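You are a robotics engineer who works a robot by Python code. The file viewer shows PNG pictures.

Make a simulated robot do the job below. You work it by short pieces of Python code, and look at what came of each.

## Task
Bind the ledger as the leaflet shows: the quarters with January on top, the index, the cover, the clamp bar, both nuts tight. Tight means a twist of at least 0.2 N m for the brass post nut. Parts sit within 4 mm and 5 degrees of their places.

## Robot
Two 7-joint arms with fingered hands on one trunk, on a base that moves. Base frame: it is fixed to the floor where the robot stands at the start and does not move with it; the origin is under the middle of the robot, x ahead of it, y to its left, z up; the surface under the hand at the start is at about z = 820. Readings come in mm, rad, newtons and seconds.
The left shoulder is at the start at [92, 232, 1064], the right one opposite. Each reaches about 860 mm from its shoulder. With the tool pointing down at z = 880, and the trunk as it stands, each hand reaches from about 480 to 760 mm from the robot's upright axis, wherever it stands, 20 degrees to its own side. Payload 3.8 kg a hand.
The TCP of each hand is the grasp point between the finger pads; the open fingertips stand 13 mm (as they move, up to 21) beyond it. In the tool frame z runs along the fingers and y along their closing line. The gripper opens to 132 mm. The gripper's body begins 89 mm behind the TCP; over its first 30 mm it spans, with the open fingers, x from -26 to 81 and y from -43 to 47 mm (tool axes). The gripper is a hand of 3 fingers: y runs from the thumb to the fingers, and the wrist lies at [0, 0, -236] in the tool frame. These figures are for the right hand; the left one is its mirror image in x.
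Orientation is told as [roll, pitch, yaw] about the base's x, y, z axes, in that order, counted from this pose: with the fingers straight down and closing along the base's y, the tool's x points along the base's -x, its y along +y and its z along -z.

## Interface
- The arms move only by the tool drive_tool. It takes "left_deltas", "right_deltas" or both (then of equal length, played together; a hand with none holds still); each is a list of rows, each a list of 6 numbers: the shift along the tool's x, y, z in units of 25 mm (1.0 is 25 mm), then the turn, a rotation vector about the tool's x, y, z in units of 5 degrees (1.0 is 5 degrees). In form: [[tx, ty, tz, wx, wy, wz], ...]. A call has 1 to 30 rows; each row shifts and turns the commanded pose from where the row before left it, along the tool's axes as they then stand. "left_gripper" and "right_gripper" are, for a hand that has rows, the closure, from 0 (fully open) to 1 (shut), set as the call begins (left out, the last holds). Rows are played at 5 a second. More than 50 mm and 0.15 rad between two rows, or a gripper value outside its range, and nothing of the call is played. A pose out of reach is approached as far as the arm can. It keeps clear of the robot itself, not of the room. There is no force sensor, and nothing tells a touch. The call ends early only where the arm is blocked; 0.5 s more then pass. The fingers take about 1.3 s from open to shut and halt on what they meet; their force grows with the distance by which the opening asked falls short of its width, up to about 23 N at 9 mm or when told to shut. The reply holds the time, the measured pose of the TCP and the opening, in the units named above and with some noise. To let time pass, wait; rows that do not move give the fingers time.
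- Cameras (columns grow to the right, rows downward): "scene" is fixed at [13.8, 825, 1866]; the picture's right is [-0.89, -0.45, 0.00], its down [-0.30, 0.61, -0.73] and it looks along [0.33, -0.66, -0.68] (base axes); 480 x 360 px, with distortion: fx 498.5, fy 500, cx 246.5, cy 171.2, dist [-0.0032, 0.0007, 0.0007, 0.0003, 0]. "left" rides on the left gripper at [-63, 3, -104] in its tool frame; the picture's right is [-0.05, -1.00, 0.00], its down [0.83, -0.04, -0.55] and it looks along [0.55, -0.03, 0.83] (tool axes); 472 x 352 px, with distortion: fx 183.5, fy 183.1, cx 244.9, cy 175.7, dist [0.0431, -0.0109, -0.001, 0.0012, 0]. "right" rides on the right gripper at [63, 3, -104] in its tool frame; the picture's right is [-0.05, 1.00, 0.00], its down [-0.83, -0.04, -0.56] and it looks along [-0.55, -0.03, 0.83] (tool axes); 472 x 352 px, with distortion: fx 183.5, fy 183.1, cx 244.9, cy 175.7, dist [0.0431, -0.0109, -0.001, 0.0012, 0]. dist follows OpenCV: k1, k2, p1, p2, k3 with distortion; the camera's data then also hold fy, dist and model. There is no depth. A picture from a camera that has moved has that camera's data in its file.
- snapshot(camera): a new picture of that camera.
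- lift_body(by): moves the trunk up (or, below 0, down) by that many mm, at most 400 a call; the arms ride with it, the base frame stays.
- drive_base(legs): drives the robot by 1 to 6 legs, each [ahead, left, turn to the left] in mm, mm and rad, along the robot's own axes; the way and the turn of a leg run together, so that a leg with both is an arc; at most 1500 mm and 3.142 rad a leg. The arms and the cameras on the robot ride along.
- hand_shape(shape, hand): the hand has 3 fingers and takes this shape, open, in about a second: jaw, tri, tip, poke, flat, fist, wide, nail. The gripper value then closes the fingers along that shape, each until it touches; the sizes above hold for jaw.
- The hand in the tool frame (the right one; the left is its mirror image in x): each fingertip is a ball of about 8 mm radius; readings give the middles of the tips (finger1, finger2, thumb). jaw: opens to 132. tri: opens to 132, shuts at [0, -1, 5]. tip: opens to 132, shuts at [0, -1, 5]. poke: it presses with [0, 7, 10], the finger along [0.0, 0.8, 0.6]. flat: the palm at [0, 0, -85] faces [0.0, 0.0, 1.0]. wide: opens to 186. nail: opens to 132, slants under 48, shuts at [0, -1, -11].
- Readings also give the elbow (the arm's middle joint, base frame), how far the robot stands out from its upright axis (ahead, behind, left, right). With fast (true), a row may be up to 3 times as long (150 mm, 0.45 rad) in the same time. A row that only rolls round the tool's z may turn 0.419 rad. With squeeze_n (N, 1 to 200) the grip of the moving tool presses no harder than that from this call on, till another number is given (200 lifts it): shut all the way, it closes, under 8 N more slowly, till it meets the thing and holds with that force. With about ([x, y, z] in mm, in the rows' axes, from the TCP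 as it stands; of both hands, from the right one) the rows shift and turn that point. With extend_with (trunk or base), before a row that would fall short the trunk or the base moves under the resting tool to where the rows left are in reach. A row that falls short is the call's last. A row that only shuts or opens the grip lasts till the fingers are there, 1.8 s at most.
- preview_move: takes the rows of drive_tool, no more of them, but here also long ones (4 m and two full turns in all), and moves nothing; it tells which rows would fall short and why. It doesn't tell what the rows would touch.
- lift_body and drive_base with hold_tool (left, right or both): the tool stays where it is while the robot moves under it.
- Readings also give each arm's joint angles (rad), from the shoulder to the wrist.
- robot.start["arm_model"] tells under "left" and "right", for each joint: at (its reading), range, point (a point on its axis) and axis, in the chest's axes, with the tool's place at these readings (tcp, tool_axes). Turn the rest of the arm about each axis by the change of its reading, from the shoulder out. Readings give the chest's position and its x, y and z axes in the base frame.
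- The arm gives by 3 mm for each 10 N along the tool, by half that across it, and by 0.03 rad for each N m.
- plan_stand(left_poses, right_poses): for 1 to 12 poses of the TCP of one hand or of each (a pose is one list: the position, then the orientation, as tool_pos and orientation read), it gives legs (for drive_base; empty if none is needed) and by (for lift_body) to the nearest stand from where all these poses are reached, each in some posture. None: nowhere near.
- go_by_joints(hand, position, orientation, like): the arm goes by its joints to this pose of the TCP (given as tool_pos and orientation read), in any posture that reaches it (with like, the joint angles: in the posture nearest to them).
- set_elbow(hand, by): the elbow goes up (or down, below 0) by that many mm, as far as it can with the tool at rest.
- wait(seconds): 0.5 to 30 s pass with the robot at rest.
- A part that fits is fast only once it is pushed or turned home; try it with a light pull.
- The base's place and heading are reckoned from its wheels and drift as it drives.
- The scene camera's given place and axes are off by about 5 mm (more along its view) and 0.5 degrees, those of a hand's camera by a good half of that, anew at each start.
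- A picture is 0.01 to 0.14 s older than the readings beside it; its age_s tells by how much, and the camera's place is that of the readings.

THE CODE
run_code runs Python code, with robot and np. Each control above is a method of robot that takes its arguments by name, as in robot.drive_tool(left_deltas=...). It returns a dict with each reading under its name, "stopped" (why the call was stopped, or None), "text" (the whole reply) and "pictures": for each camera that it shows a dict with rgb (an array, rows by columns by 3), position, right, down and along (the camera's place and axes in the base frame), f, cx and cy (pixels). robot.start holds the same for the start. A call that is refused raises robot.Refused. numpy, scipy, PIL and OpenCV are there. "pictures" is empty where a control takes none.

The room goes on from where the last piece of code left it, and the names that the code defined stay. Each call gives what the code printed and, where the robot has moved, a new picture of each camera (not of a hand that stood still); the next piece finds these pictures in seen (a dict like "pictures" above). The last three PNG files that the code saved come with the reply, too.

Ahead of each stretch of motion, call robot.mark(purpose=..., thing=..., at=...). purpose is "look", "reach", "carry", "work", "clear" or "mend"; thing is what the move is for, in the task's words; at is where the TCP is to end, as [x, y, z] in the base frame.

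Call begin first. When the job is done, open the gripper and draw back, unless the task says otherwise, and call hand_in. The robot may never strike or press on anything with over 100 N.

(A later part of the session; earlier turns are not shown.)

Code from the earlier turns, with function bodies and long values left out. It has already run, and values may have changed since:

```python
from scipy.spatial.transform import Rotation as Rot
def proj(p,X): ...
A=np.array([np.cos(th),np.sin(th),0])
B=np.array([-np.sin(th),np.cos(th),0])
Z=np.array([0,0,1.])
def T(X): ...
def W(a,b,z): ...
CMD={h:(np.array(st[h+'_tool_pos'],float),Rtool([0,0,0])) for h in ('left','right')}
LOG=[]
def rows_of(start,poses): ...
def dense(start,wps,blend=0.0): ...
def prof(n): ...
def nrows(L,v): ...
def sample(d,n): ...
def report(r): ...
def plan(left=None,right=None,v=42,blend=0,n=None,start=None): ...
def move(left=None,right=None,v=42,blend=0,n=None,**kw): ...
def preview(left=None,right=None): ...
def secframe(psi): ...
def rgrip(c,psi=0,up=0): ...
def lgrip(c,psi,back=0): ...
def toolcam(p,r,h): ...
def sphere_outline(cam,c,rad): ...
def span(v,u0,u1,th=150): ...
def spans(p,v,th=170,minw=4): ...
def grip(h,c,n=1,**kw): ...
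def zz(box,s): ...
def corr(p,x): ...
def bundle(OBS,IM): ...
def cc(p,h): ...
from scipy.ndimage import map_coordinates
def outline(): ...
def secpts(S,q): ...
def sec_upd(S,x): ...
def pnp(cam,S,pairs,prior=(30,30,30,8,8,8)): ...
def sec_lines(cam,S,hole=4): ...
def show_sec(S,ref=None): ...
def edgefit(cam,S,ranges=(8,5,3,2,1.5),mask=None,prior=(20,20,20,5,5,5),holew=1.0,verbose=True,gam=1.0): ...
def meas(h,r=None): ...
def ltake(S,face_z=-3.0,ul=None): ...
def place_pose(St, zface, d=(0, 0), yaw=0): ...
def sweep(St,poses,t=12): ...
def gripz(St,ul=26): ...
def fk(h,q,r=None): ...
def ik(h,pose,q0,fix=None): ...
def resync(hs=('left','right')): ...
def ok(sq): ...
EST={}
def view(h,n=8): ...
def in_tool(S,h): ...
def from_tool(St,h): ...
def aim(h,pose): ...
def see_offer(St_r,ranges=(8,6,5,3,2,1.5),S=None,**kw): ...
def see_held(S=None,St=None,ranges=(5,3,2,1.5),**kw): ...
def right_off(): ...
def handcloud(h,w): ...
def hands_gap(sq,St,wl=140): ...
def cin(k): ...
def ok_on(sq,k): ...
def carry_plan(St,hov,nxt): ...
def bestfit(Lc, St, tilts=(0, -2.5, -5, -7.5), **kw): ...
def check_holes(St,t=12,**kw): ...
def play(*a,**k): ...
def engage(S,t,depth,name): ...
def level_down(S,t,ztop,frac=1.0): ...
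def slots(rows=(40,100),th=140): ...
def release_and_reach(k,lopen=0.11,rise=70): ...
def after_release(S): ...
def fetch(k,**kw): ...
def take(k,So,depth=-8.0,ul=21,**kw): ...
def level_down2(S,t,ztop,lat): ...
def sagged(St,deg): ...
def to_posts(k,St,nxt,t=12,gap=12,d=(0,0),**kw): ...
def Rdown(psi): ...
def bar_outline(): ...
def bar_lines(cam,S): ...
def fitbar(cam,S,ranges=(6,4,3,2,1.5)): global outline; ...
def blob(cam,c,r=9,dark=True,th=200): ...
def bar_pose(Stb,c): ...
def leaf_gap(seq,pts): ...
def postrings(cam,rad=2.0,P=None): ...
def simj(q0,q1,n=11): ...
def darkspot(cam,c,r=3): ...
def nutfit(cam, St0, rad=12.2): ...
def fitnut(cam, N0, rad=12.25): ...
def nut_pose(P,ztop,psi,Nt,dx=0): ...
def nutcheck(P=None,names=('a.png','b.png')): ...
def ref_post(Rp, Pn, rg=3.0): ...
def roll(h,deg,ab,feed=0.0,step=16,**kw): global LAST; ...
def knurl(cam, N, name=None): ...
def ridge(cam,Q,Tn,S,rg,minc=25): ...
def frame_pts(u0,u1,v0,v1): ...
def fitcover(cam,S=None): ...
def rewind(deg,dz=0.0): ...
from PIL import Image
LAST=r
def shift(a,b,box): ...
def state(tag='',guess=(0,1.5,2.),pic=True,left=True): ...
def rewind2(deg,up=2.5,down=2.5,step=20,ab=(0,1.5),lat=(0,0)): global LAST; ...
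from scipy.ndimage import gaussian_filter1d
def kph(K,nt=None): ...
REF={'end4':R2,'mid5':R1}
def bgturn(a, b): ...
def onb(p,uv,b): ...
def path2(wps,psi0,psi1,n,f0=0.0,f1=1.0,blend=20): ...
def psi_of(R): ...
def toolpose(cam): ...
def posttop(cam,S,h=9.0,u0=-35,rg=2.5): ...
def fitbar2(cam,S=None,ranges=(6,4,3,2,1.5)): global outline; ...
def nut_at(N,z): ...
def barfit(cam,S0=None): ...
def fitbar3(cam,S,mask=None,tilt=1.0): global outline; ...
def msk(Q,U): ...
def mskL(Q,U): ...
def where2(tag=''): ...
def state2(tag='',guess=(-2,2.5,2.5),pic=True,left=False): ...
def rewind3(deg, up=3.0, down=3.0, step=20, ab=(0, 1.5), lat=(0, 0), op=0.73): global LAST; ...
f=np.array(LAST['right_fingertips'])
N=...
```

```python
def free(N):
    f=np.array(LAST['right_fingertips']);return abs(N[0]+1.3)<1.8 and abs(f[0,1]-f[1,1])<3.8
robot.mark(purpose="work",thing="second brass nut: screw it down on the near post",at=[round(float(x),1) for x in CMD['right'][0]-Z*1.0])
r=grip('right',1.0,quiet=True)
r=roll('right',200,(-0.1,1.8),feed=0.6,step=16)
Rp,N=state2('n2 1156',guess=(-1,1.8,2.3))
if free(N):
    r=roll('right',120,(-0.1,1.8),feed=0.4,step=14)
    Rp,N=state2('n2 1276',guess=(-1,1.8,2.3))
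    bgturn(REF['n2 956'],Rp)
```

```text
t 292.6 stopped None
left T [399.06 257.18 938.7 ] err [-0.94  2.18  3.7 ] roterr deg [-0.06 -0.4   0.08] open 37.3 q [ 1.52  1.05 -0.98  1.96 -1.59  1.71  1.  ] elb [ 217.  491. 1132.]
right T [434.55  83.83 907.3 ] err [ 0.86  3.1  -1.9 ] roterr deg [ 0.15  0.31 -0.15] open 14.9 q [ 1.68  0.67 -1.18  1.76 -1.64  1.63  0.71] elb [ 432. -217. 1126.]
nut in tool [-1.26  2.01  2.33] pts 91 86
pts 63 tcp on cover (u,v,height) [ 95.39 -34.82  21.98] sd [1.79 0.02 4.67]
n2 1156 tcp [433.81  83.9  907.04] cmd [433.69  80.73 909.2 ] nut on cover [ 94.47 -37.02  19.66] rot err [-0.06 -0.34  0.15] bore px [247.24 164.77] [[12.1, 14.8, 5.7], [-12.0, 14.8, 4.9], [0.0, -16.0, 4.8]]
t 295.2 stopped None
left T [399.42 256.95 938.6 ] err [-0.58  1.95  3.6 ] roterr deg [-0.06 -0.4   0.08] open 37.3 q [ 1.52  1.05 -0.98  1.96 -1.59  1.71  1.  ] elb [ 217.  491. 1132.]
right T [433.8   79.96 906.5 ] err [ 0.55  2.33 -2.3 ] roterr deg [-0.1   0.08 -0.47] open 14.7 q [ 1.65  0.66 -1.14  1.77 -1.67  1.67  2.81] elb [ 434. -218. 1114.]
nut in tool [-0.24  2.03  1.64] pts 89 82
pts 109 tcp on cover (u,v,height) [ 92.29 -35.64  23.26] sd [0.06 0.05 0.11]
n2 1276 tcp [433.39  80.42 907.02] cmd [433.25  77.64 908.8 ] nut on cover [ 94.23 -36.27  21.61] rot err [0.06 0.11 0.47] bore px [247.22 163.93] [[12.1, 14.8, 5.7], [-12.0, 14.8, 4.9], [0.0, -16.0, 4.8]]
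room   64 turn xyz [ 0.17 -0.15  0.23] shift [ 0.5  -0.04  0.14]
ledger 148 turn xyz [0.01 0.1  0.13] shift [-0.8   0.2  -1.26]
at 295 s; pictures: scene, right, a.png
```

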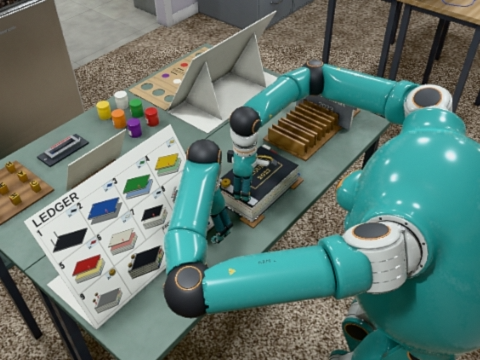

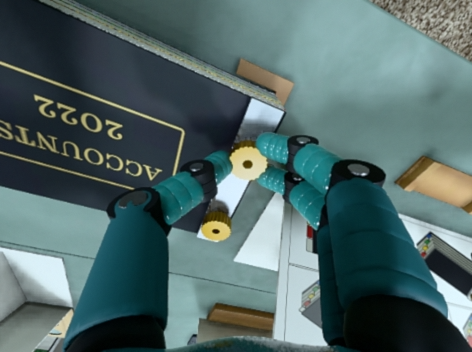

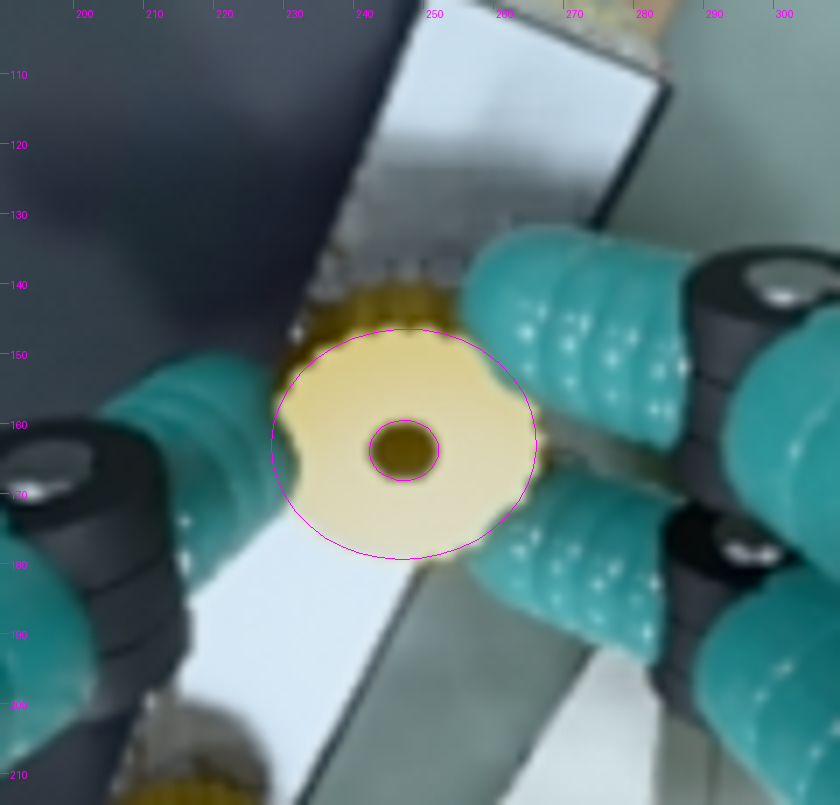

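```python
robot.mark(purpose="work",thing="second brass nut: screw it down tight on the near post",at=[round(float(x),1) for x in CMD['right'][0]-Z*0.7])
r=rewind3(320,4.0,4.7,ab=(-0.1,1.8))
Rp,N=state2('n2 1276 open',guess=(-1,1.8,2.5),left=True)
if 0.5<N[2]<3.6 and abs(N[0]+1)<1.5:
    r=grip('right',1.0,quiet=True)
    r=roll('right',120,(-0.1,1.8),feed=0.3,step=14)
    Rp,N=state2('n2 1396',guess=(-1,1.8,2.3));print(free(N))
```

```text
t 300.5 stopped None
left T [399.37 257.15 938.6 ] err [-0.63  2.15  3.6 ] roterr deg [-0.06 -0.4   0.08] open 37.3 q [ 1.52  1.05 -0.98  1.96 -1.59  1.71  1.  ] elb [ 217.  491. 1132.]
right T [432.53  81.01 906.  ] err [ 0.52  3.41 -2.1 ] roterr deg [ 0.25  0.05 -0.4 ] open 33.8 q [ 1.71  0.69 -1.23  1.78 -1.61  1.59 -2.76] elb [ 436. -221. 1135.]
nut in tool [-1.34  1.13  0.96] pts 95 92
pts 112 tcp on cover (u,v,height) [ 93.37 -37.52  22.09] sd [0.07 0.09 0.1 ]
n2 1276 open tcp [432.6   80.7  906.27] cmd [432.02  77.6  908.1 ] nut on cover [ 94.1  -35.93  21.13] rot err [-0.23  0.11  0.4 ] bore px [245.92 166.01] [[12.7, 25.3, 5.5], [-12.0, 24.7, 5.8], [0.3, -27.7, 5.2]]
t 304.7 stopped None
left T [399.64 257.31 938.4 ] err [-0.36  2.31  3.4 ] roterr deg [-0.06 -0.4   0.08] open 37.3 q [ 1.52  1.05 -0.98  1.96 -1.59  1.71  1.  ] elb [ 217.  491. 1132.]
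right T [432.19  83.39 905.7 ] err [ 0.81  2.74 -2.1 ] roterr deg [-0.04  0.04 -0.27] open 14.3 q [ 1.7   0.67 -1.2   1.77 -1.63  1.61 -0.67] elb [ 433. -214. 1132.]
nut in tool [-1.78  1.93  0.67] pts 93 88
pts 84 tcp on cover (u,v,height) [ 96.01 -36.17  20.29] sd [0.02 0.17 0.18]
n2 1396 tcp [431.63  83.68 905.94] cmd [431.38  80.65 907.8 ] nut on cover [ 93.39 -36.09  19.62] rot err [ 0.   -0.06  0.27] bore px [247.19 166.77] [[11.9, 13.6, 5.2], [-11.8, 15.7, 4.7], [-0.3, -16.3, 4.5]]
True
at 305 s; pictures: scene, right, b.png, a.png
```

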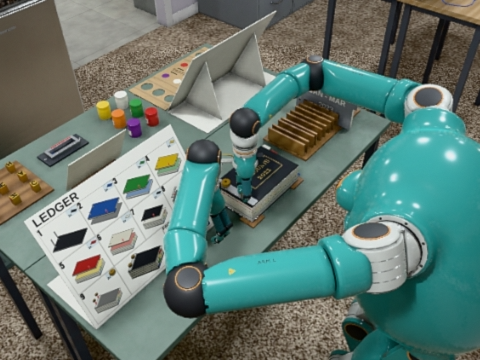

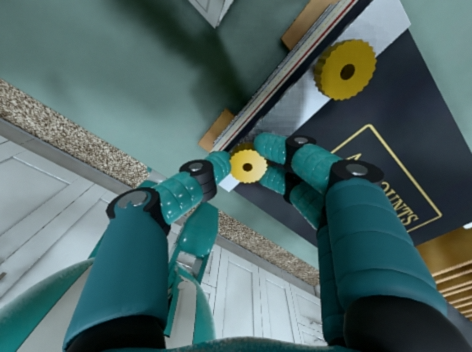

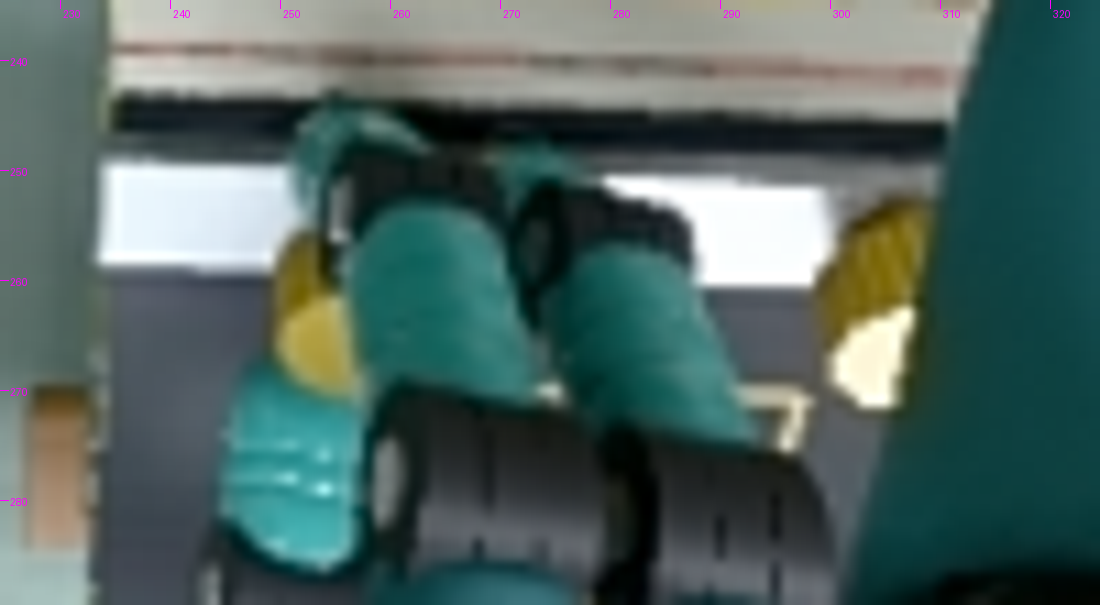

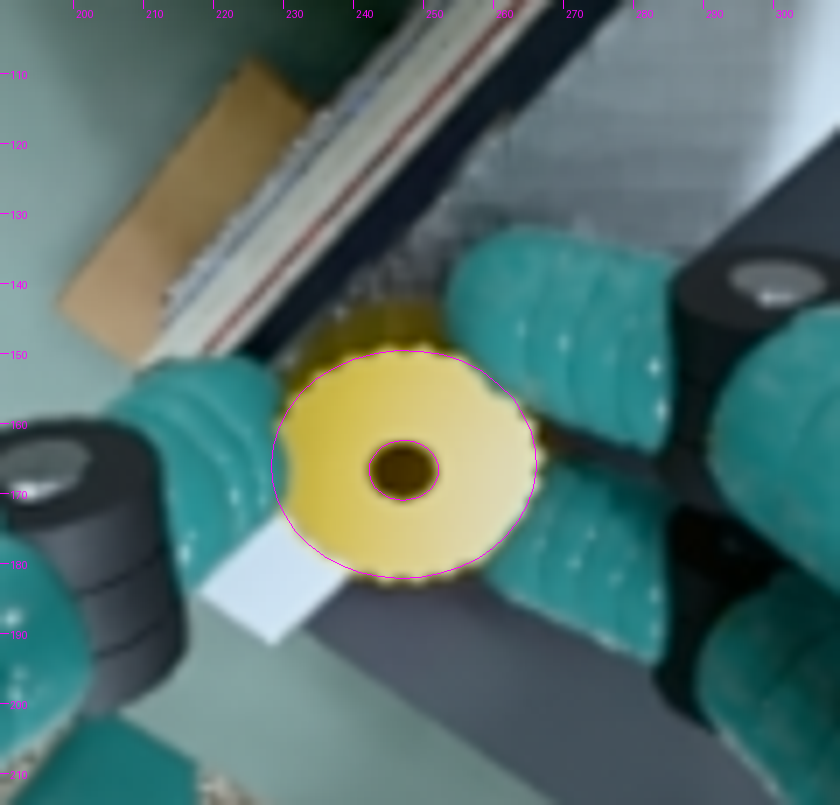

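```python
tot=1396
for dg,fd in ((70,-0.8),(70,-0.2),(60,0.0)):
    r=roll('right',dg,(-0.1,1.8),feed=fd,step=12);tot+=dg
    Rp,N=state2('n2 %d'%tot,guess=(-1.8,1.8,1.3));f=np.array(LAST['right_fingertips'])
    if not free(N) or N[0]<-2.9: print('resists');break
```

```text
t 306.7 stopped None
left T [399.61 257.   938.3 ] err [-0.39  2.    3.3 ] roterr deg [-0.06 -0.4   0.08] open 37.3 q [ 1.52  1.05 -0.98  1.96 -1.59  1.71  1.  ] elb [ 217.  491. 1132.]
right T [435.44  83.11 905.4 ] err [ 2.01  2.21 -3.2 ] roterr deg [-0.1   0.05 -0.46] open 14.2 q [ 1.67  0.66 -1.18  1.76 -1.65  1.64  0.54] elb [ 435. -215. 1124.]
nut in tool [-2.82  1.98  2.02] pts 92 82
pts 69 tcp on cover (u,v,height) [ 94.87 -34.26  19.89] sd [2.05 0.26 4.55]
n2 1466 tcp [434.25  83.59 905.44] cmd [433.43  80.9  908.6 ] nut on cover [ 94.29 -37.65  17.87] rot err [-0.11 -0.    0.46] bore px [247.31 167.06] [[11.9, 13.6, 5.2], [-11.8, 15.7, 4.7], [-0.3, -16.3, 4.5]]
t 308.7 stopped None
left T [399.46 256.76 938.8 ] err [-0.54  1.76  3.8 ] roterr deg [-0.06 -0.4   0.08] open 37.3 q [ 1.52  1.05 -0.98  1.96 -1.59  1.71  1.  ] elb [ 217.  491. 1132.]
right T [435.69  80.19 906.3 ] err [ 1.33  1.14 -2.5 ] roterr deg [-0.24 -0.09 -0.08] open 14.0 q [ 1.65  0.66 -1.14  1.77 -1.67  1.67  1.76] elb [ 435. -216. 1115.]
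nut in tool [-1.97  2.11  0.07] pts 91 82
pts 64 tcp on cover (u,v,height) [ 91.5  -34.3   21.68] sd [0.05 0.02 0.09]
n2 1536 tcp [435.11  80.21 905.86] cmd [434.36  79.05 908.8 ] nut on cover [ 93.65 -36.23  21.6 ] rot err [0.11 0.23 0.08] bore px [247.5  167.49] [[12.3, 13.3, 4.6], [-11.8, 15.7, 4.7], [-0.3, -16.3, 4.5]]
t 310.6 stopped None
left T [400.57 256.4  938.3 ] err [0.57 1.4  3.3 ] roterr deg [-0.06 -0.4   0.08] open 37.3 q [ 1.51  1.05 -0.99  1.96 -1.59  1.71  1.  ] elb [ 215.  490. 1133.]
right T [430.24  78.02 905.8 ] err [-3.01  0.38 -3.  ] roterr deg [-0.25  0.13  0.05] open 14.1 q [ 1.62  0.65 -1.12  1.78 -1.69  1.69  2.81] elb [ 432. -217. 1109.]
nut in tool [-5.27  1.6   1.95] pts 89 71
pts 104 tcp on cover (u,v,height) [ 90.65 -39.77  21.89] sd [0.07 0.06 0.12]
n2 1596 tcp [429.72  78.88 905.43] cmd [433.25  77.64 908.8 ] nut on cover [ 94.32 -35.68  19.91] rot err [ 0.17  0.23 -0.05] bore px [246.9  170.32] [[12.0, 9.9, 3.2], [-13.0, 16.9, 5.0], [-0.3, -16.3, 4.5]]
resists
at 311 s; pictures: scene, right, a.png
```

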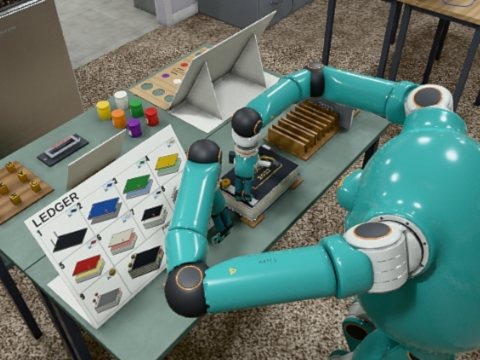

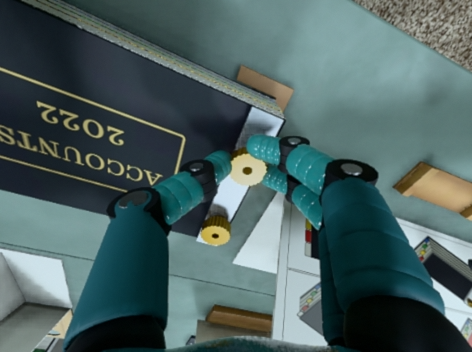

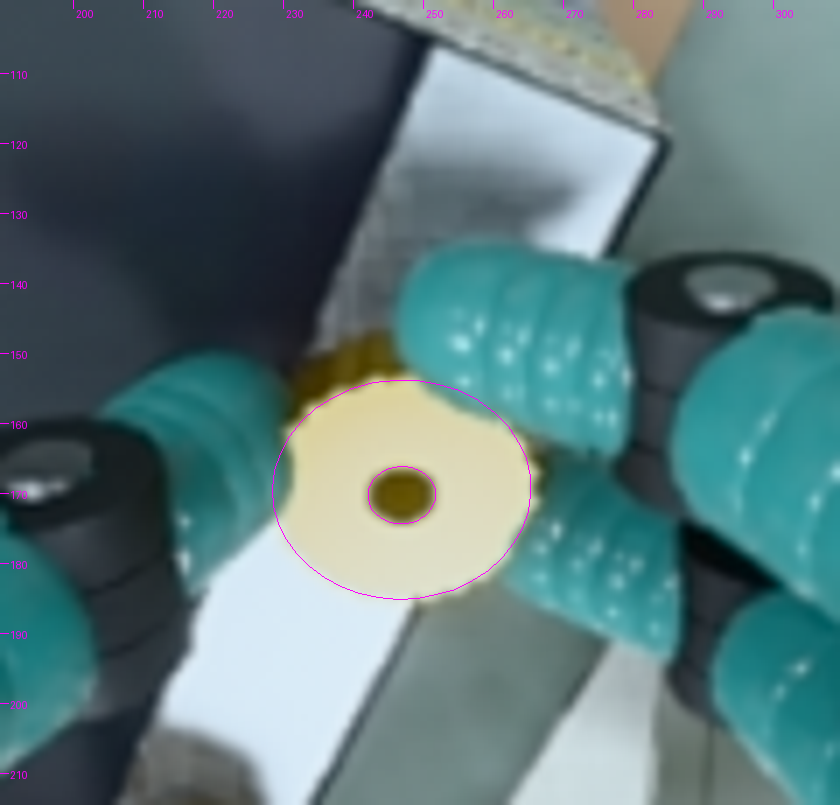

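```python
Rb=Rp
print('against free strokes');bgturn(REF['n2 1276'],Rb);bgturn(REF['n2 956'],Rb);bgturn(REF['n2 636'],Rb)
robot.mark(purpose="work",thing="second brass nut: open to grip it anew for the final twist",at=[round(float(x),1) for x in CMD['right'][0]])
r=grip('right',0.73)
Ro,N=state2('n2 1596 open',guess=(-1.8,1.8,3),left=True)
print('spring-back');bgturn(Ro,Rb)
```

```text
against free strokes
room   73 turn xyz [ 0.02  0.59 -0.49] shift [0.05 0.29 1.32]
ledger 162 turn xyz [ 0.2   0.24 -0.39] shift [4.32 0.27 1.55]
room   68 turn xyz [ 0.17  0.59 -0.3 ] shift [0.21 0.07 1.41]
ledger 148 turn xyz [0.41 0.53 0.1 ] shift [2.63 0.28 0.99]
room   70 turn xyz [-0.18  0.03 -0.35] shift [1.45 0.55 1.19]
ledger 156 turn xyz [-0.01  0.35 -0.39] shift [4.16 0.79 2.36]
t 311.9 stopped None
left T [399.18 257.52 938.4 ] err [-0.82  2.52  3.4 ] roterr deg [-0.06 -0.4   0.08] open 37.3 q [ 1.51  1.05 -0.99  1.96 -1.59  1.71  1.  ] elb [ 214.  493. 1133.]
right T [433.33  79.75 907.8 ] err [ 0.08  2.12 -1.  ] roterr deg [-0.   -0.13 -0.18] open 36.7 q [ 1.62  0.65 -1.11  1.77 -1.69  1.69  2.81] elb [ 432. -215. 1109.]
nut in tool [-0.42  1.29  2.44] pts 93 91
pts 102 tcp on cover (u,v,height) [ 92.82 -36.12  23.23] sd [0.06 0.06 0.11]
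n2 1596 open tcp [433.19  80.59 907.12] cmd [433.25  77.64 908.8 ] nut on cover [ 94.16 -36.27  20.79] rot err [ 0.06 -0.11  0.18] bore px [246.06 163.63] [[11.4, 27.1, 4.6], [-11.9, 26.1, 6.6], [-0.9, -26.8, 3.7]]
spring-back
room   79 turn xyz [ 0.25  0.77 -0.32] shift [ 0.27 -0.36  0.26]
ledger 152 turn xyz [ 0.44  0.21 -0.15] shift [ 3.74 -0.69  2.48]
at 312 s; pictures: scene, right, a.png, b.png
```

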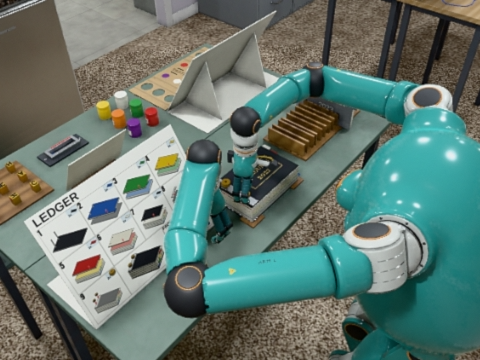

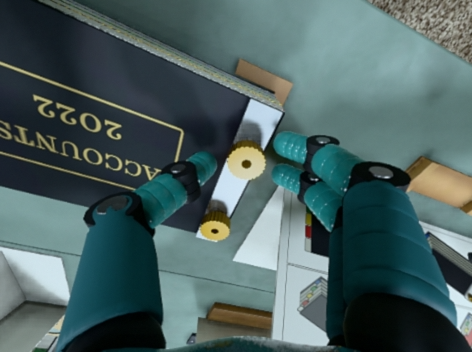

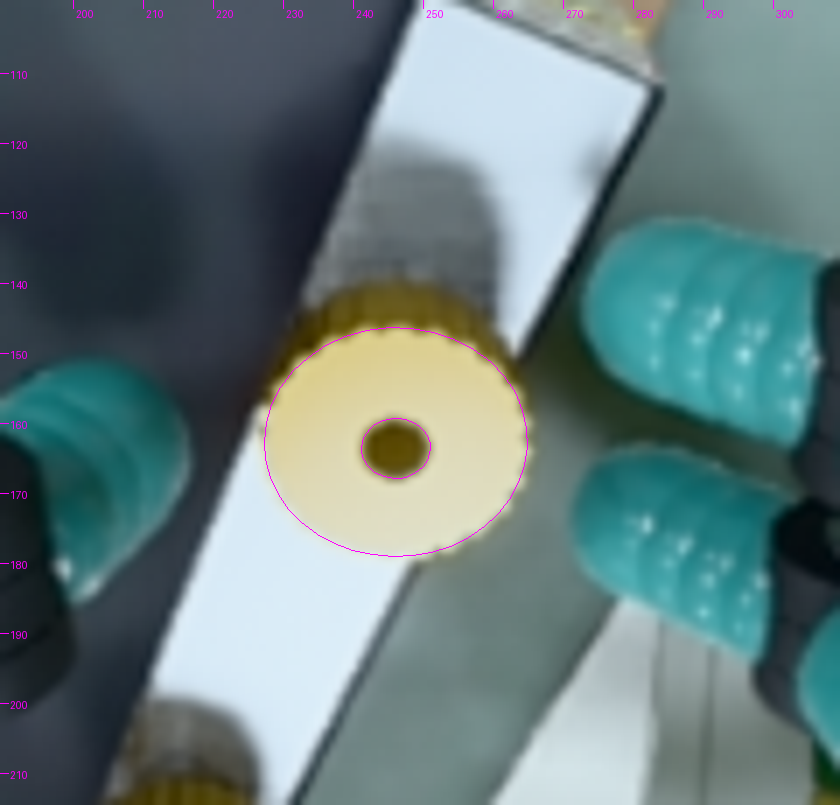

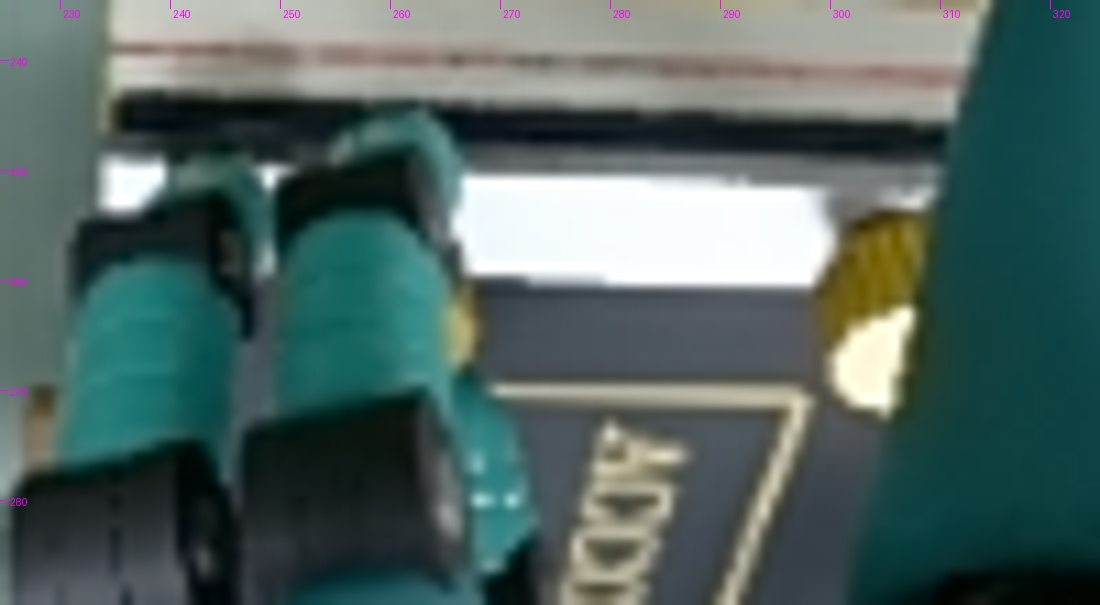

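```python
for r in LOG[-20:]:
    print(r['time_s'],r['right_joint angles'],r['right_orientation'],r['right_opening'])
```

```text
264.8 [1.735, 0.695, -1.248, 1.782, -1.593, 1.581, -2.766] [-0.003, 0.002, -0.491] 35.8
266.1 [1.735, 0.696, -1.248, 1.785, -1.595, 1.58, -2.763] [-0.001, 0.001, -0.493] 15.3
270.9 [1.677, 0.672, -1.173, 1.775, -1.644, 1.648, 2.815] [-0.005, 0.001, 0.203] 15.5
272.0 [1.677, 0.668, -1.175, 1.775, -1.644, 1.646, 2.813] [-0.005, 0.004, 0.207] 34.6
276.2 [1.728, 0.693, -1.251, 1.784, -1.606, 1.574, -2.77] [-0.001, -0.004, -0.485] 34.7
277.6 [1.726, 0.693, -1.253, 1.785, -1.606, 1.574, -2.766] [-0.001, -0.004, -0.487] 16.4
282.4 [1.649, 0.665, -1.147, 1.78, -1.667, 1.66, 2.81] [0.002, -0.002, 0.207] 15.5
283.5 [1.651, 0.665, -1.147, 1.777, -1.665, 1.662, 2.808] [0.002, -0.002, 0.205] 34.7
287.7 [1.714, 0.693, -1.227, 1.785, -1.613, 1.588, -2.77] [0.005, 0.001, -0.488] 34.7
289.3 [1.712, 0.693, -1.227, 1.787, -1.614, 1.588, -2.765] [0.004, 0.001, -0.492] 15.0
292.6 [1.677, 0.665, -1.18, 1.761, -1.641, 1.634, 0.709] [0.001, -0.006, 2.303] 14.9
295.2 [1.648, 0.66, -1.138, 1.773, -1.667, 1.674, 2.81] [-0.001, 0.002, 0.203] 14.7
296.3 [1.649, 0.66, -1.138, 1.773, -1.667, 1.674, 2.808] [-0.001, 0.0, 0.208] 33.5
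300.5 [1.712, 0.689, -1.227, 1.785, -1.614, 1.59, -2.763] [0.004, 0.002, -0.494] 33.8
302.0 [1.712, 0.691, -1.227, 1.785, -1.616, 1.59, -2.759] [0.003, 0.001, -0.5] 14.6
304.7 [1.695, 0.672, -1.204, 1.773, -1.632, 1.613, -0.67] [0.0, -0.001, -2.586] 14.3
306.7 [1.674, 0.663, -1.176, 1.765, -1.649, 1.639, 0.543] [0.002, 0.0, 2.472] 14.2
308.7 [1.646, 0.658, -1.141, 1.773, -1.674, 1.672, 1.758] [-0.002, 0.004, 1.257] 14.0
310.6 [1.621, 0.649, -1.117, 1.782, -1.686, 1.693, 2.808] [-0.003, 0.004, 0.212] 14.1
311.9 [1.625, 0.649, -1.115, 1.775, -1.688, 1.691, 2.806] [-0.001, -0.002, 0.208] 36.7
at 312 s; pictures: none, as the robot has not moved
```

```python
def rim(cam,N):
    # brightness just inside and outside the top rim, by angle in the table frame
    p,R=toolpose(cam);C=p+R@N;an=np.radians(np.arange(0,360,0.5));out=[]
    for rr,z in ((12.1,0),(12.3,3),(12.3,6)):
        u=proj(cam,C-z*Z+rr*(np.cos(an)[:,None]*A+np.sin(an)[:,None]*B));out.append(map_coordinates(cam['f64'][...,:2].mean(2),[u[:,1],u[:,0]],order=3))
    mid=np.arctan2(R[:,0]@B,R[:,0]@A);d=(an-mid+np.pi)%(2*np.pi)-np.pi;res=[]
    for k,pr in enumerate(out):
        w=np.where(np.abs(d)<np.radians(60),np.cos(d*1.5)**2,0);x=pr-gaussian_filter1d(pr,14,mode='wrap')
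        ns=np.arange(16,37);F=np.array([(x*w*np.exp(-1j*n*an)).sum()/w.sum()*2 for n in ns]);f=F[list(ns).index(24)]
        res.append((int(ns[np.abs(F).argmax()]),round(abs(f),1),round((-np.degrees(np.angle(f))/24)%15,1)))
    return res
def twist(deg,ab,push=1.5,step=10):
    # clockwise roll about the nut, leaning against the way the nut rolls in the fingers
    global LAST
    n=nrows(deg,step);fr=np.diff(np.r_[0,prof(n)]);ab=np.array([ab[0],ab[1],0.]);p,R=CMD['right'];sq=[]
    for f in prof(n):
        R2=R@Rot.from_rotvec([0,0,np.radians(deg*f)]).as_matrix();sq.append((p+R@ab-R2@ab-push*min(1,1.5*f)*R2[:,0],R2))
    return play({'right':sq})
Nb=N.copy();print('before',rim(Ro,Nb));Rbef=Ro
robot.mark(purpose="work",thing="second brass nut: last firm twist",at=[round(float(x),1) for x in CMD['right'][0]])
def rewind_open(deg,up,down,step,ab):
    global grip
    g=grip;grip=lambda *a,**k:None
    try: return rewind3(deg,up,down,step,ab)
    finally: grip=g
r=rewind_open(45,3.0,3.2,14,(0.3,1.7))
Rp,N=state2('n2 final grip',guess=(-0.8,1.5,2.2));print(rim(Rp,N))
if 0.7<N[2]<3.6 and abs(N[0]+0.7)<1.6:
    r=grip('right',1.0,quiet=True)
    r=twist(45,(0.3,1.7),push=1.5,step=8)
    Rb,N=state2('n2 twisted',guess=(-3,1.8,2));print(LAST['right_joint angles'],rim(Rb,N))
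```

```text
before [(24, np.float64(26.5), np.float64(5.1)), (28, np.float64(0.7), np.float64(1.4)), (27, np.float64(0.9), np.float64(1.9))]
t 313.7 stopped None
left T [399.21 257.42 938.6 ] err [-0.79  2.42  3.6 ] roterr deg [-0.06 -0.4   0.08] open 37.3 q [ 1.51  1.05 -0.99  1.96 -1.59  1.71  1.  ] elb [ 214.  491. 1134.]
right T [433.16  81.87 906.  ] err [-0.8   3.12 -2.6 ] roterr deg [ 0.25 -0.15 -0.26] open 36.3 q [ 1.64  0.65 -1.14  1.77 -1.67  1.67  2.02] elb [ 432. -217. 1118.]
nut in tool [-0.14  0.69  1.95] pts 94 90
pts 79 tcp on cover (u,v,height) [ 93.55 -35.7   23.16] sd [0.05 0.02 0.09]
n2 final grip tcp [433.19  82.77 906.58] cmd [433.96  78.75 908.6 ] nut on cover [ 93.93 -36.3   21.21] rot err [ 0.06 -0.29  0.26] bore px [245.13 163.67] [[12.0, 25.8, 5.1], [-11.9, 26.1, 6.6], [-0.9, -26.8, 3.7]]
[(24, np.float64(29.1), np.float64(4.7)), (27, np.float64(2.9), np.float64(0.7)), (18, np.float64(2.9), np.float64(2.2))]
t 317.1 stopped None
left T [399.59 257.1  938.2 ] err [-0.41  2.1   3.2 ] roterr deg [-0.06 -0.4   0.08] open 37.3 q [ 1.51  1.05 -0.99  1.96 -1.59  1.71  1.  ] elb [ 214.  491. 1134.]
right T [432.08  78.95 906.9 ] err [-2.53  0.68 -1.7 ] roterr deg [-0.08  0.03  0.16] open 16.0 q [ 1.62  0.65 -1.11  1.78 -1.69  1.7   2.8 ] elb [ 433. -217. 1110.]
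nut in tool [-3.3   1.63  2.64] pts 87 76
pts 106 tcp on cover (u,v,height) [ 91.37 -38.08  22.66] sd [0.07 0.05 0.11]
n2 twisted tcp [432.13  79.1  906.31] cmd [434.61  78.27 908.6 ] nut on cover [ 94.24 -35.79  20.01] rot err [ 0.06  0.06 -0.16] bore px [246.79 167.24] [[12.3, 11.7, 4.2], [-11.6, 15.4, 5.3], [0.1, -16.3, 4.5]]
[1.618, 0.651, -1.11, 1.778, -1.688, 1.695, 2.8] [(23, np.float64(18.9), np.float64(13.4)), (18, np.float64(4.2), np.float64(9.1)), (21, np.float64(3.9), np.float64(9.7))]
at 317 s; pictures: scene, right, a.png
```

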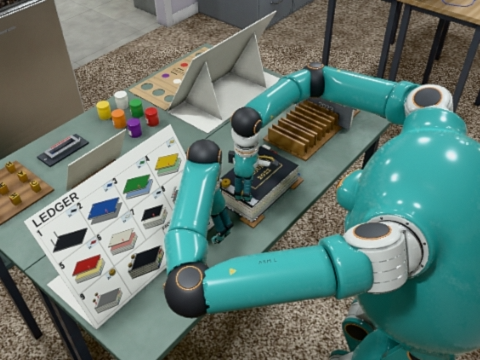

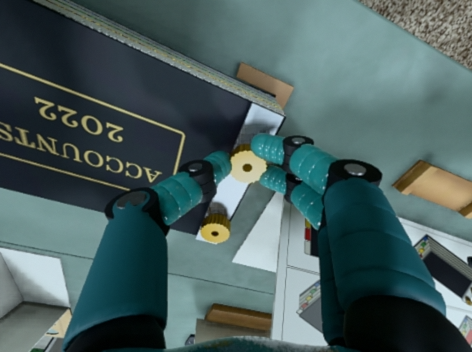

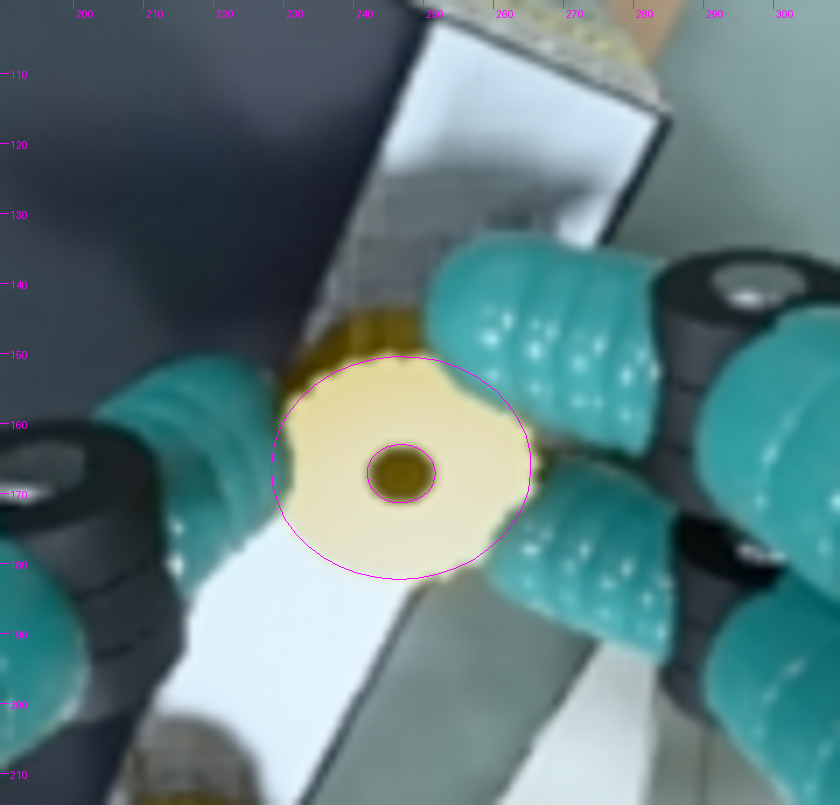

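```python
q0=LAST['right_joint angles']
r=grip('right',0.73,quiet=True);print(q0,LAST['right_joint angles'],LOG[-2]['right_orientation'],LAST['right_orientation'])
Ro,N=state2('n2 twisted open',guess=(-0.5,1.5,2.5));print(rim(Ro,N));bgturn(Ro,Rb)
ims=[]
for Rr in (Rbef,Ro):
    im=np.clip(Rr['f64'][130:190,216:276],0,255);im=(255*(im/255)**0.9).astype('uint8');ims.append(np.array(Image.fromarray(im).resize((720,720),Image.BICUBIC)))
Image.fromarray(np.hstack(ims)).save('a.png')
```

```text
[1.618, 0.651, -1.11, 1.778, -1.688, 1.695, 2.8] [1.62, 0.649, -1.108, 1.772, -1.688, 1.696, 2.801] [-0.001, 0.001, 0.214] [0.002, 0.002, 0.207]
nut in tool [-0.13  2.33  2.41] pts 93 92
pts 103 tcp on cover (u,v,height) [ 91.95 -35.38  23.24] sd [0.06 0.06 0.11]
n2 twisted open tcp [434.31  79.97 907.11] cmd [434.61  78.27 908.6 ] nut on cover [ 94.12 -36.25  20.83] rot err [-0.11  0.11  0.24] bore px [247.65 163.18] [[11.8, 26.2, 5.0], [-12.3, 26.1, 5.3], [0.0, -26.9, 4.5]]
[(24, np.float64(30.9), np.float64(0.0)), (19, np.float64(1.7), np.float64(11.5)), (19, np.float64(2.2), np.float64(12.8))]
room   75 turn xyz [-0.05 -0.13 -0.43] shift [0.45 0.31 0.79]
ledger 152 turn xyz [ 0.23 -0.17 -0.42] shift [2.49 0.45 1.23]
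at 318 s; pictures: scene, right, a.png
```

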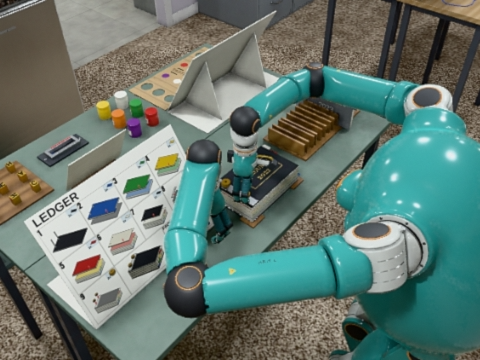

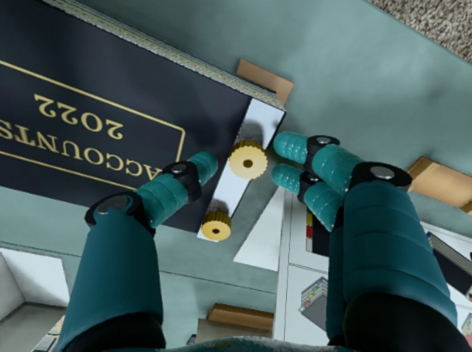

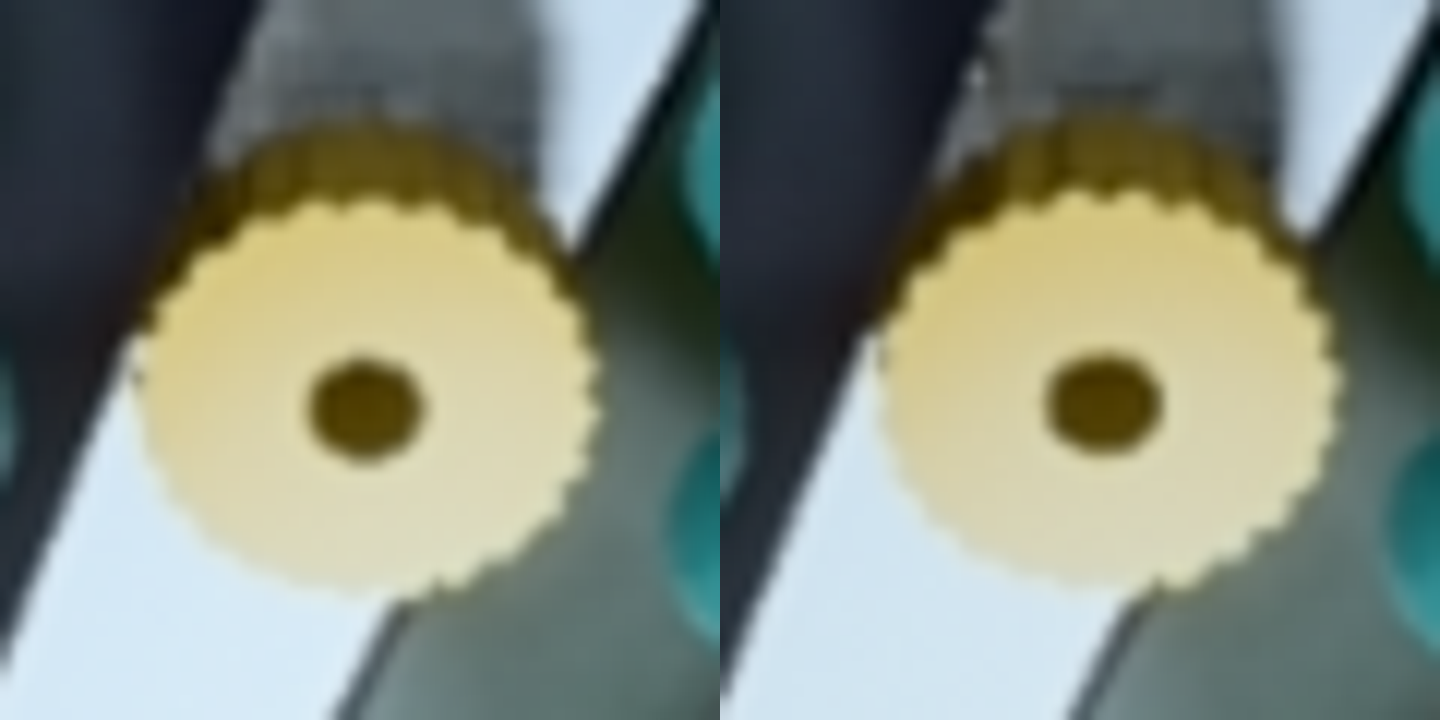

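```python
robot.mark(purpose="work",thing="second brass nut: check that it is tight",at=[round(float(x),1) for x in CMD['right'][0]])
Rbef=Ro
r=rewind_open(26,2.5,2.3,13,(0.5,2.0))
Rp,N=state2('n2 check grip',guess=(-0.5,1.5,2.2));print(rim(Rp,N))
if 0.5<N[2]<3.6 and abs(N[0]+0.4)<1.7:
    r=grip('right',1.0,quiet=True)
    Rg,N=state2('n2 check closed',guess=N);print(LAST['right_joint angles'],rim(Rg,N))
    r=twist(26,(0.5,2.0),push=1.2,step=7)
    Rb,N=state2('n2 checked',guess=(-2,1.8,2));print(LAST['right_joint angles'],rim(Rb,N))
    ims=[]
    for Rr in (Rg,Rb):
        im=np.clip(Rr['f64'][125:195,212:282],0,255);im=(255*(im/255)**0.9).astype('uint8');ims.append(np.array(Image.fromarray(im).resize((770,770),Image.BICUBIC)))
    Image.fromarray(np.hstack(ims)).save('a.png')
```

```text
t 319.5 stopped None
left T [400.21 257.96 938.2 ] err [0.21 2.96 3.2 ] roterr deg [-0.06 -0.4   0.08] open 37.3 q [ 1.51  1.05 -0.99  1.96 -1.59  1.71  1.  ] elb [ 214.  491. 1134.]
right T [435.73  79.59 907.9 ] err [ 0.55  0.58 -0.9 ] roterr deg [-0.25  0.06 -0.34] open 36.4 q [ 1.63  0.65 -1.12  1.76 -1.68  1.68  2.34] elb [ 433. -216. 1116.]
nut in tool [0.53 2.73 3.11] pts 95 90
pts 97 tcp on cover (u,v,height) [ 92.7  -33.76  23.8 ] sd [0.05 0.03 0.09]
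n2 check grip tcp [435.95  80.29 908.12] cmd [435.18  79.   908.8 ] nut on cover [ 94.   -36.21  20.69] rot err [0.11 0.23 0.34] bore px [248.2  161.73] [[11.8, 26.2, 5.0], [-12.3, 26.1, 5.3], [0.0, -26.9, 4.5]]
[(24, np.float64(23.8), np.float64(14.6)), (18, np.float64(2.4), np.float64(10.9)), (17, np.float64(3.1), np.float64(10.8))]
nut in tool [0.02 2.43 3.62] pts 88 75
pts 96 tcp on cover (u,v,height) [ 93.06 -33.82  23.03] sd [0.05 0.03 0.09]
n2 check closed tcp [435.72  81.26 907.41] cmd [435.18  79.   908.8 ] nut on cover [ 94.57 -35.72  19.41] rot err [-0.    0.23  0.4 ] bore px [247.77 162.05] [[11.8, 17.2, 4.9], [-12.6, 13.6, 4.8], [0.1, -16.3, 2.9]]
[1.634, 0.651, -1.124, 1.763, -1.677, 1.684, 2.347] [(24, np.float64(19.9), np.float64(14.6)), (17, np.float64(3.8), np.float64(13.8)), (16, np.float64(2.7), np.float64(12.0))]
t 322.5 stopped None
left T [400.09 258.03 938.2 ] err [0.09 3.03 3.2 ] roterr deg [-0.06 -0.4   0.08] open 37.3 q [ 1.51  1.05 -0.99  1.96 -1.59  1.71  1.  ] elb [ 214.  491. 1134.]
right T [435.59  81.09 908.2 ] err [-0.11  2.32 -0.6 ] roterr deg [ 0.02 -0.05  0.16] open 16.7 q [ 1.62  0.65 -1.11  1.77 -1.69  1.7   2.79] elb [ 432. -215. 1111.]
nut in tool [-4.02  4.28  2.17] pts 40 18
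pts 111 tcp on cover (u,v,height) [ 93.03 -34.3   23.94] sd [0.06 0.05 0.11]
n2 checked tcp [434.82  81.61 907.53] cmd [435.7   78.78 908.8 ] nut on cover [ 98.62 -32.48  21.78] rot err [-0.   -0.06 -0.16] bore px [250.87 168.34] [[12.6, 16.1, 5.0], [-12.8, 13.8, 5.2], [0.1, -16.3, 2.9]]
[1.62, 0.648, -1.107, 1.768, -1.691, 1.696, 2.794] [(16, np.float64(1.1), np.float64(1.9)), (16, np.float64(3.6), np.float64(5.3)), (16, np.float64(4.9), np.float64(5.4))]
at 323 s; pictures: scene, right, a.png
```

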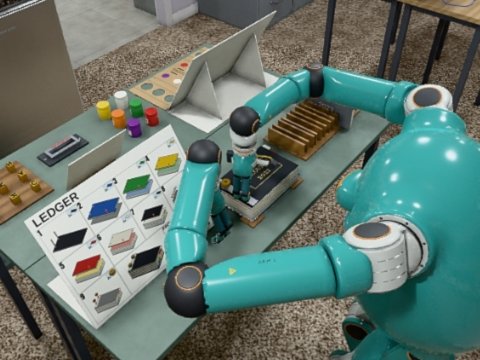

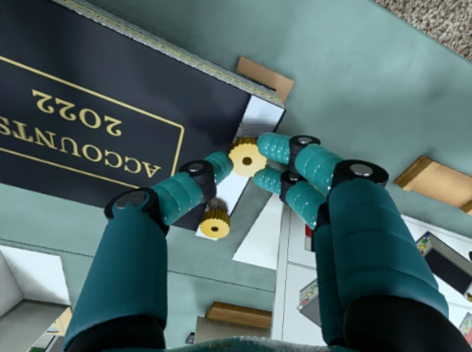

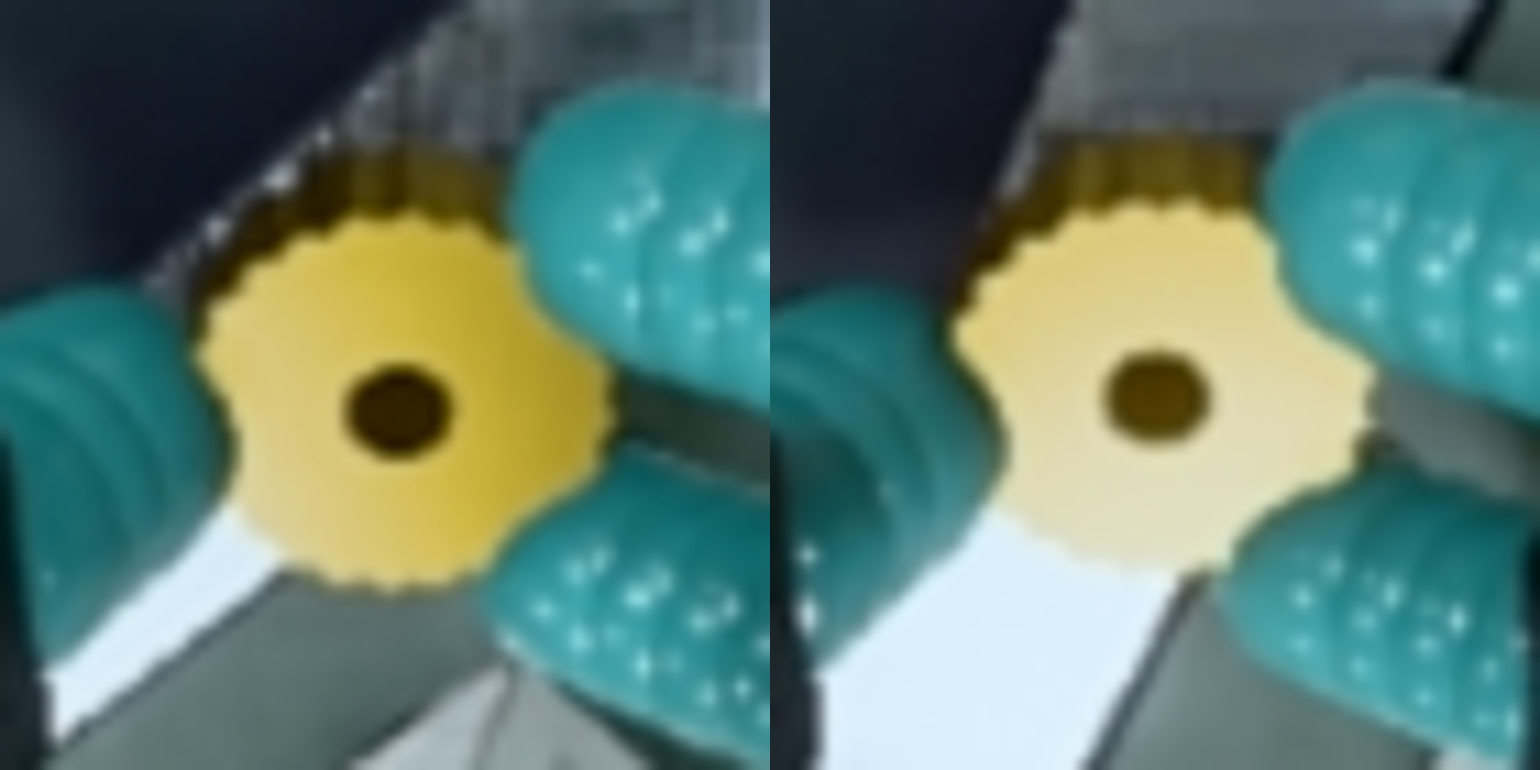

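```python
N=fitnut(Rb,np.array([0.5,2.2,3.4]));print(rim(Rb,N));Nb=N
print([ (r['time_s'],r['right_joint angles'],r['right_orientation']) for r in LOG[-4:]])
print('vs the open picture at the same commanded turn');bgturn(Ro,Rb)
print('vs free closed strokes');bgturn(REF['n2 1276'],Rb);bgturn(REF['n2 636'],Rb);None
```

```text
nut in tool [1.23 1.8  3.33] pts 83 72
[(24, np.float64(23.3), np.float64(14.2)), (19, np.float64(0.8), np.float64(11.8)), (18, np.float64(1.5), np.float64(14.4))]
[(318.4, [1.62, 0.649, -1.108, 1.772, -1.688, 1.696, 2.801], [0.002, 0.002, 0.207]), (319.5, [1.634, 0.653, -1.122, 1.763, -1.676, 1.684, 2.344], [-0.002, 0.004, 0.659]), (320.9, [1.634, 0.651, -1.124, 1.763, -1.677, 1.684, 2.347], [0.0, 0.004, 0.658]), (322.5, [1.62, 0.648, -1.107, 1.768, -1.691, 1.696, 2.794], [0.0, -0.001, 0.214])]
vs the open picture at the same commanded turn
room   74 turn xyz [ 0.24 -0.3  -0.36] shift [-0.59  0.11 -0.76]
ledger 153 turn xyz [ 0.13 -0.29 -0.35] shift [-1.52  0.5  -0.51]
vs free closed strokes
room   73 turn xyz [-0.   -0.32 -0.46] shift [-0.29  0.1  -0.83]
ledger 161 turn xyz [-0.1  -0.12 -0.55] shift [-1.47  0.24 -0.96]
room   70 turn xyz [-0.21 -0.11 -0.51] shift [-0.59  0.58 -0.02]
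ledger 155 turn xyz [-0.22 -0.05 -0.5 ] shift [-1.74  0.67  0.19]
at 323 s; pictures: none, as the robot has not moved
```

```python
p,R=toolpose(Rb);N1=fitnut(Rb,R.T@(W(503.5,81.3,904.3)-p));d12=R@(N1-Nb);print('nut1 - nut2',T(d12))
p0,R0_=CMD['right'];ps=psi_of(R0_)
AXc=p0+R0_@np.array([Nb[0],Nb[1],0])+70*A+T(d12)[1]*B
Rk=Rdown(60);tgt=AXc-Rk@np.array([0.4,1.8,0])+2.8*Z
robot.mark(purpose="reach",thing="first brass nut, for its last twist",at=[round(float(x),1) for x in tgt])
r=grip('right',0.73,quiet=True)
seq=path2([p0+Z*24,tgt+Z*21,tgt],ps,60,10,f0=0.2,f1=0.85,blend=8)
print([T(p).round(1).tolist() for p,R in seq['right']],np.abs(np.array(rows_of(CMD['right'],seq['right']))).max(0),leaf_gap(seq['right'],handcloud('right',36)))
if ok(seq):
    r=play(seq)
    Rp,N=state2('n1 final hover',guess=(0.4,1.8,6));print(rim(Rp,N))
    Rq=Rp;Nq=N
```

```text
nut in tool [-62.55 -28.42   3.36] pts 91 84
nut1 - nut2 [70.58 -0.27  0.07]
[[435.7, 78.8, 913.1], [435.7, 78.8, 922.8], [442.3, 78.8, 932.7], [455.7, 78.9, 932.7], [469.1, 78.9, 932.7], [482.6, 79.0, 932.7], [496.0, 79.0, 932.6], [505.5, 79.1, 925.6], [505.6, 79.1, 915.9], [505.6, 79.1, 911.6]] [0.48 0.42 0.4  0.   0.   1.72] 41.6
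t 326.1 stopped None
left T [400.21 257.96 938.3 ] err [0.21 2.96 3.3 ] roterr deg [-0.06 -0.4   0.08] open 37.3 q [ 1.52  1.05 -0.99  1.96 -1.59  1.71  1.  ] elb [ 214.  491. 1134.]
right T [507.54  79.62 911.  ] err [ 1.96  0.55 -0.6 ] roterr deg [-0.01  0.21 -0.12] open 36.5 q [ 1.66  0.64 -1.12  1.5  -1.68  1.67  1.95] elb [ 438. -206. 1125.]
nut in tool [-0.27  3.18  6.69] pts 94 90
pts 50 tcp on cover (u,v,height) [92.45 37.37 25.24] sd [1.08 0.06 4.88]
n1 final hover tcp [506.52  80.37 910.7 ] cmd [505.58  79.06 911.6 ] nut on cover [94.28 34.73 18.55] rot err [-0.17  0.11  0.12] bore px [248.83 160.12] [[11.8, 25.8, 4.4], [-12.7, 25.7, 4.2], [0.0, -27.1, 3.4]]
[(24, np.float64(19.5), np.float64(1.2)), (21, np.float64(5.2), np.float64(13.3)), (24, np.float64(6.1), np.float64(13.4))]
at 326 s; pictures: scene, right, a.png
```

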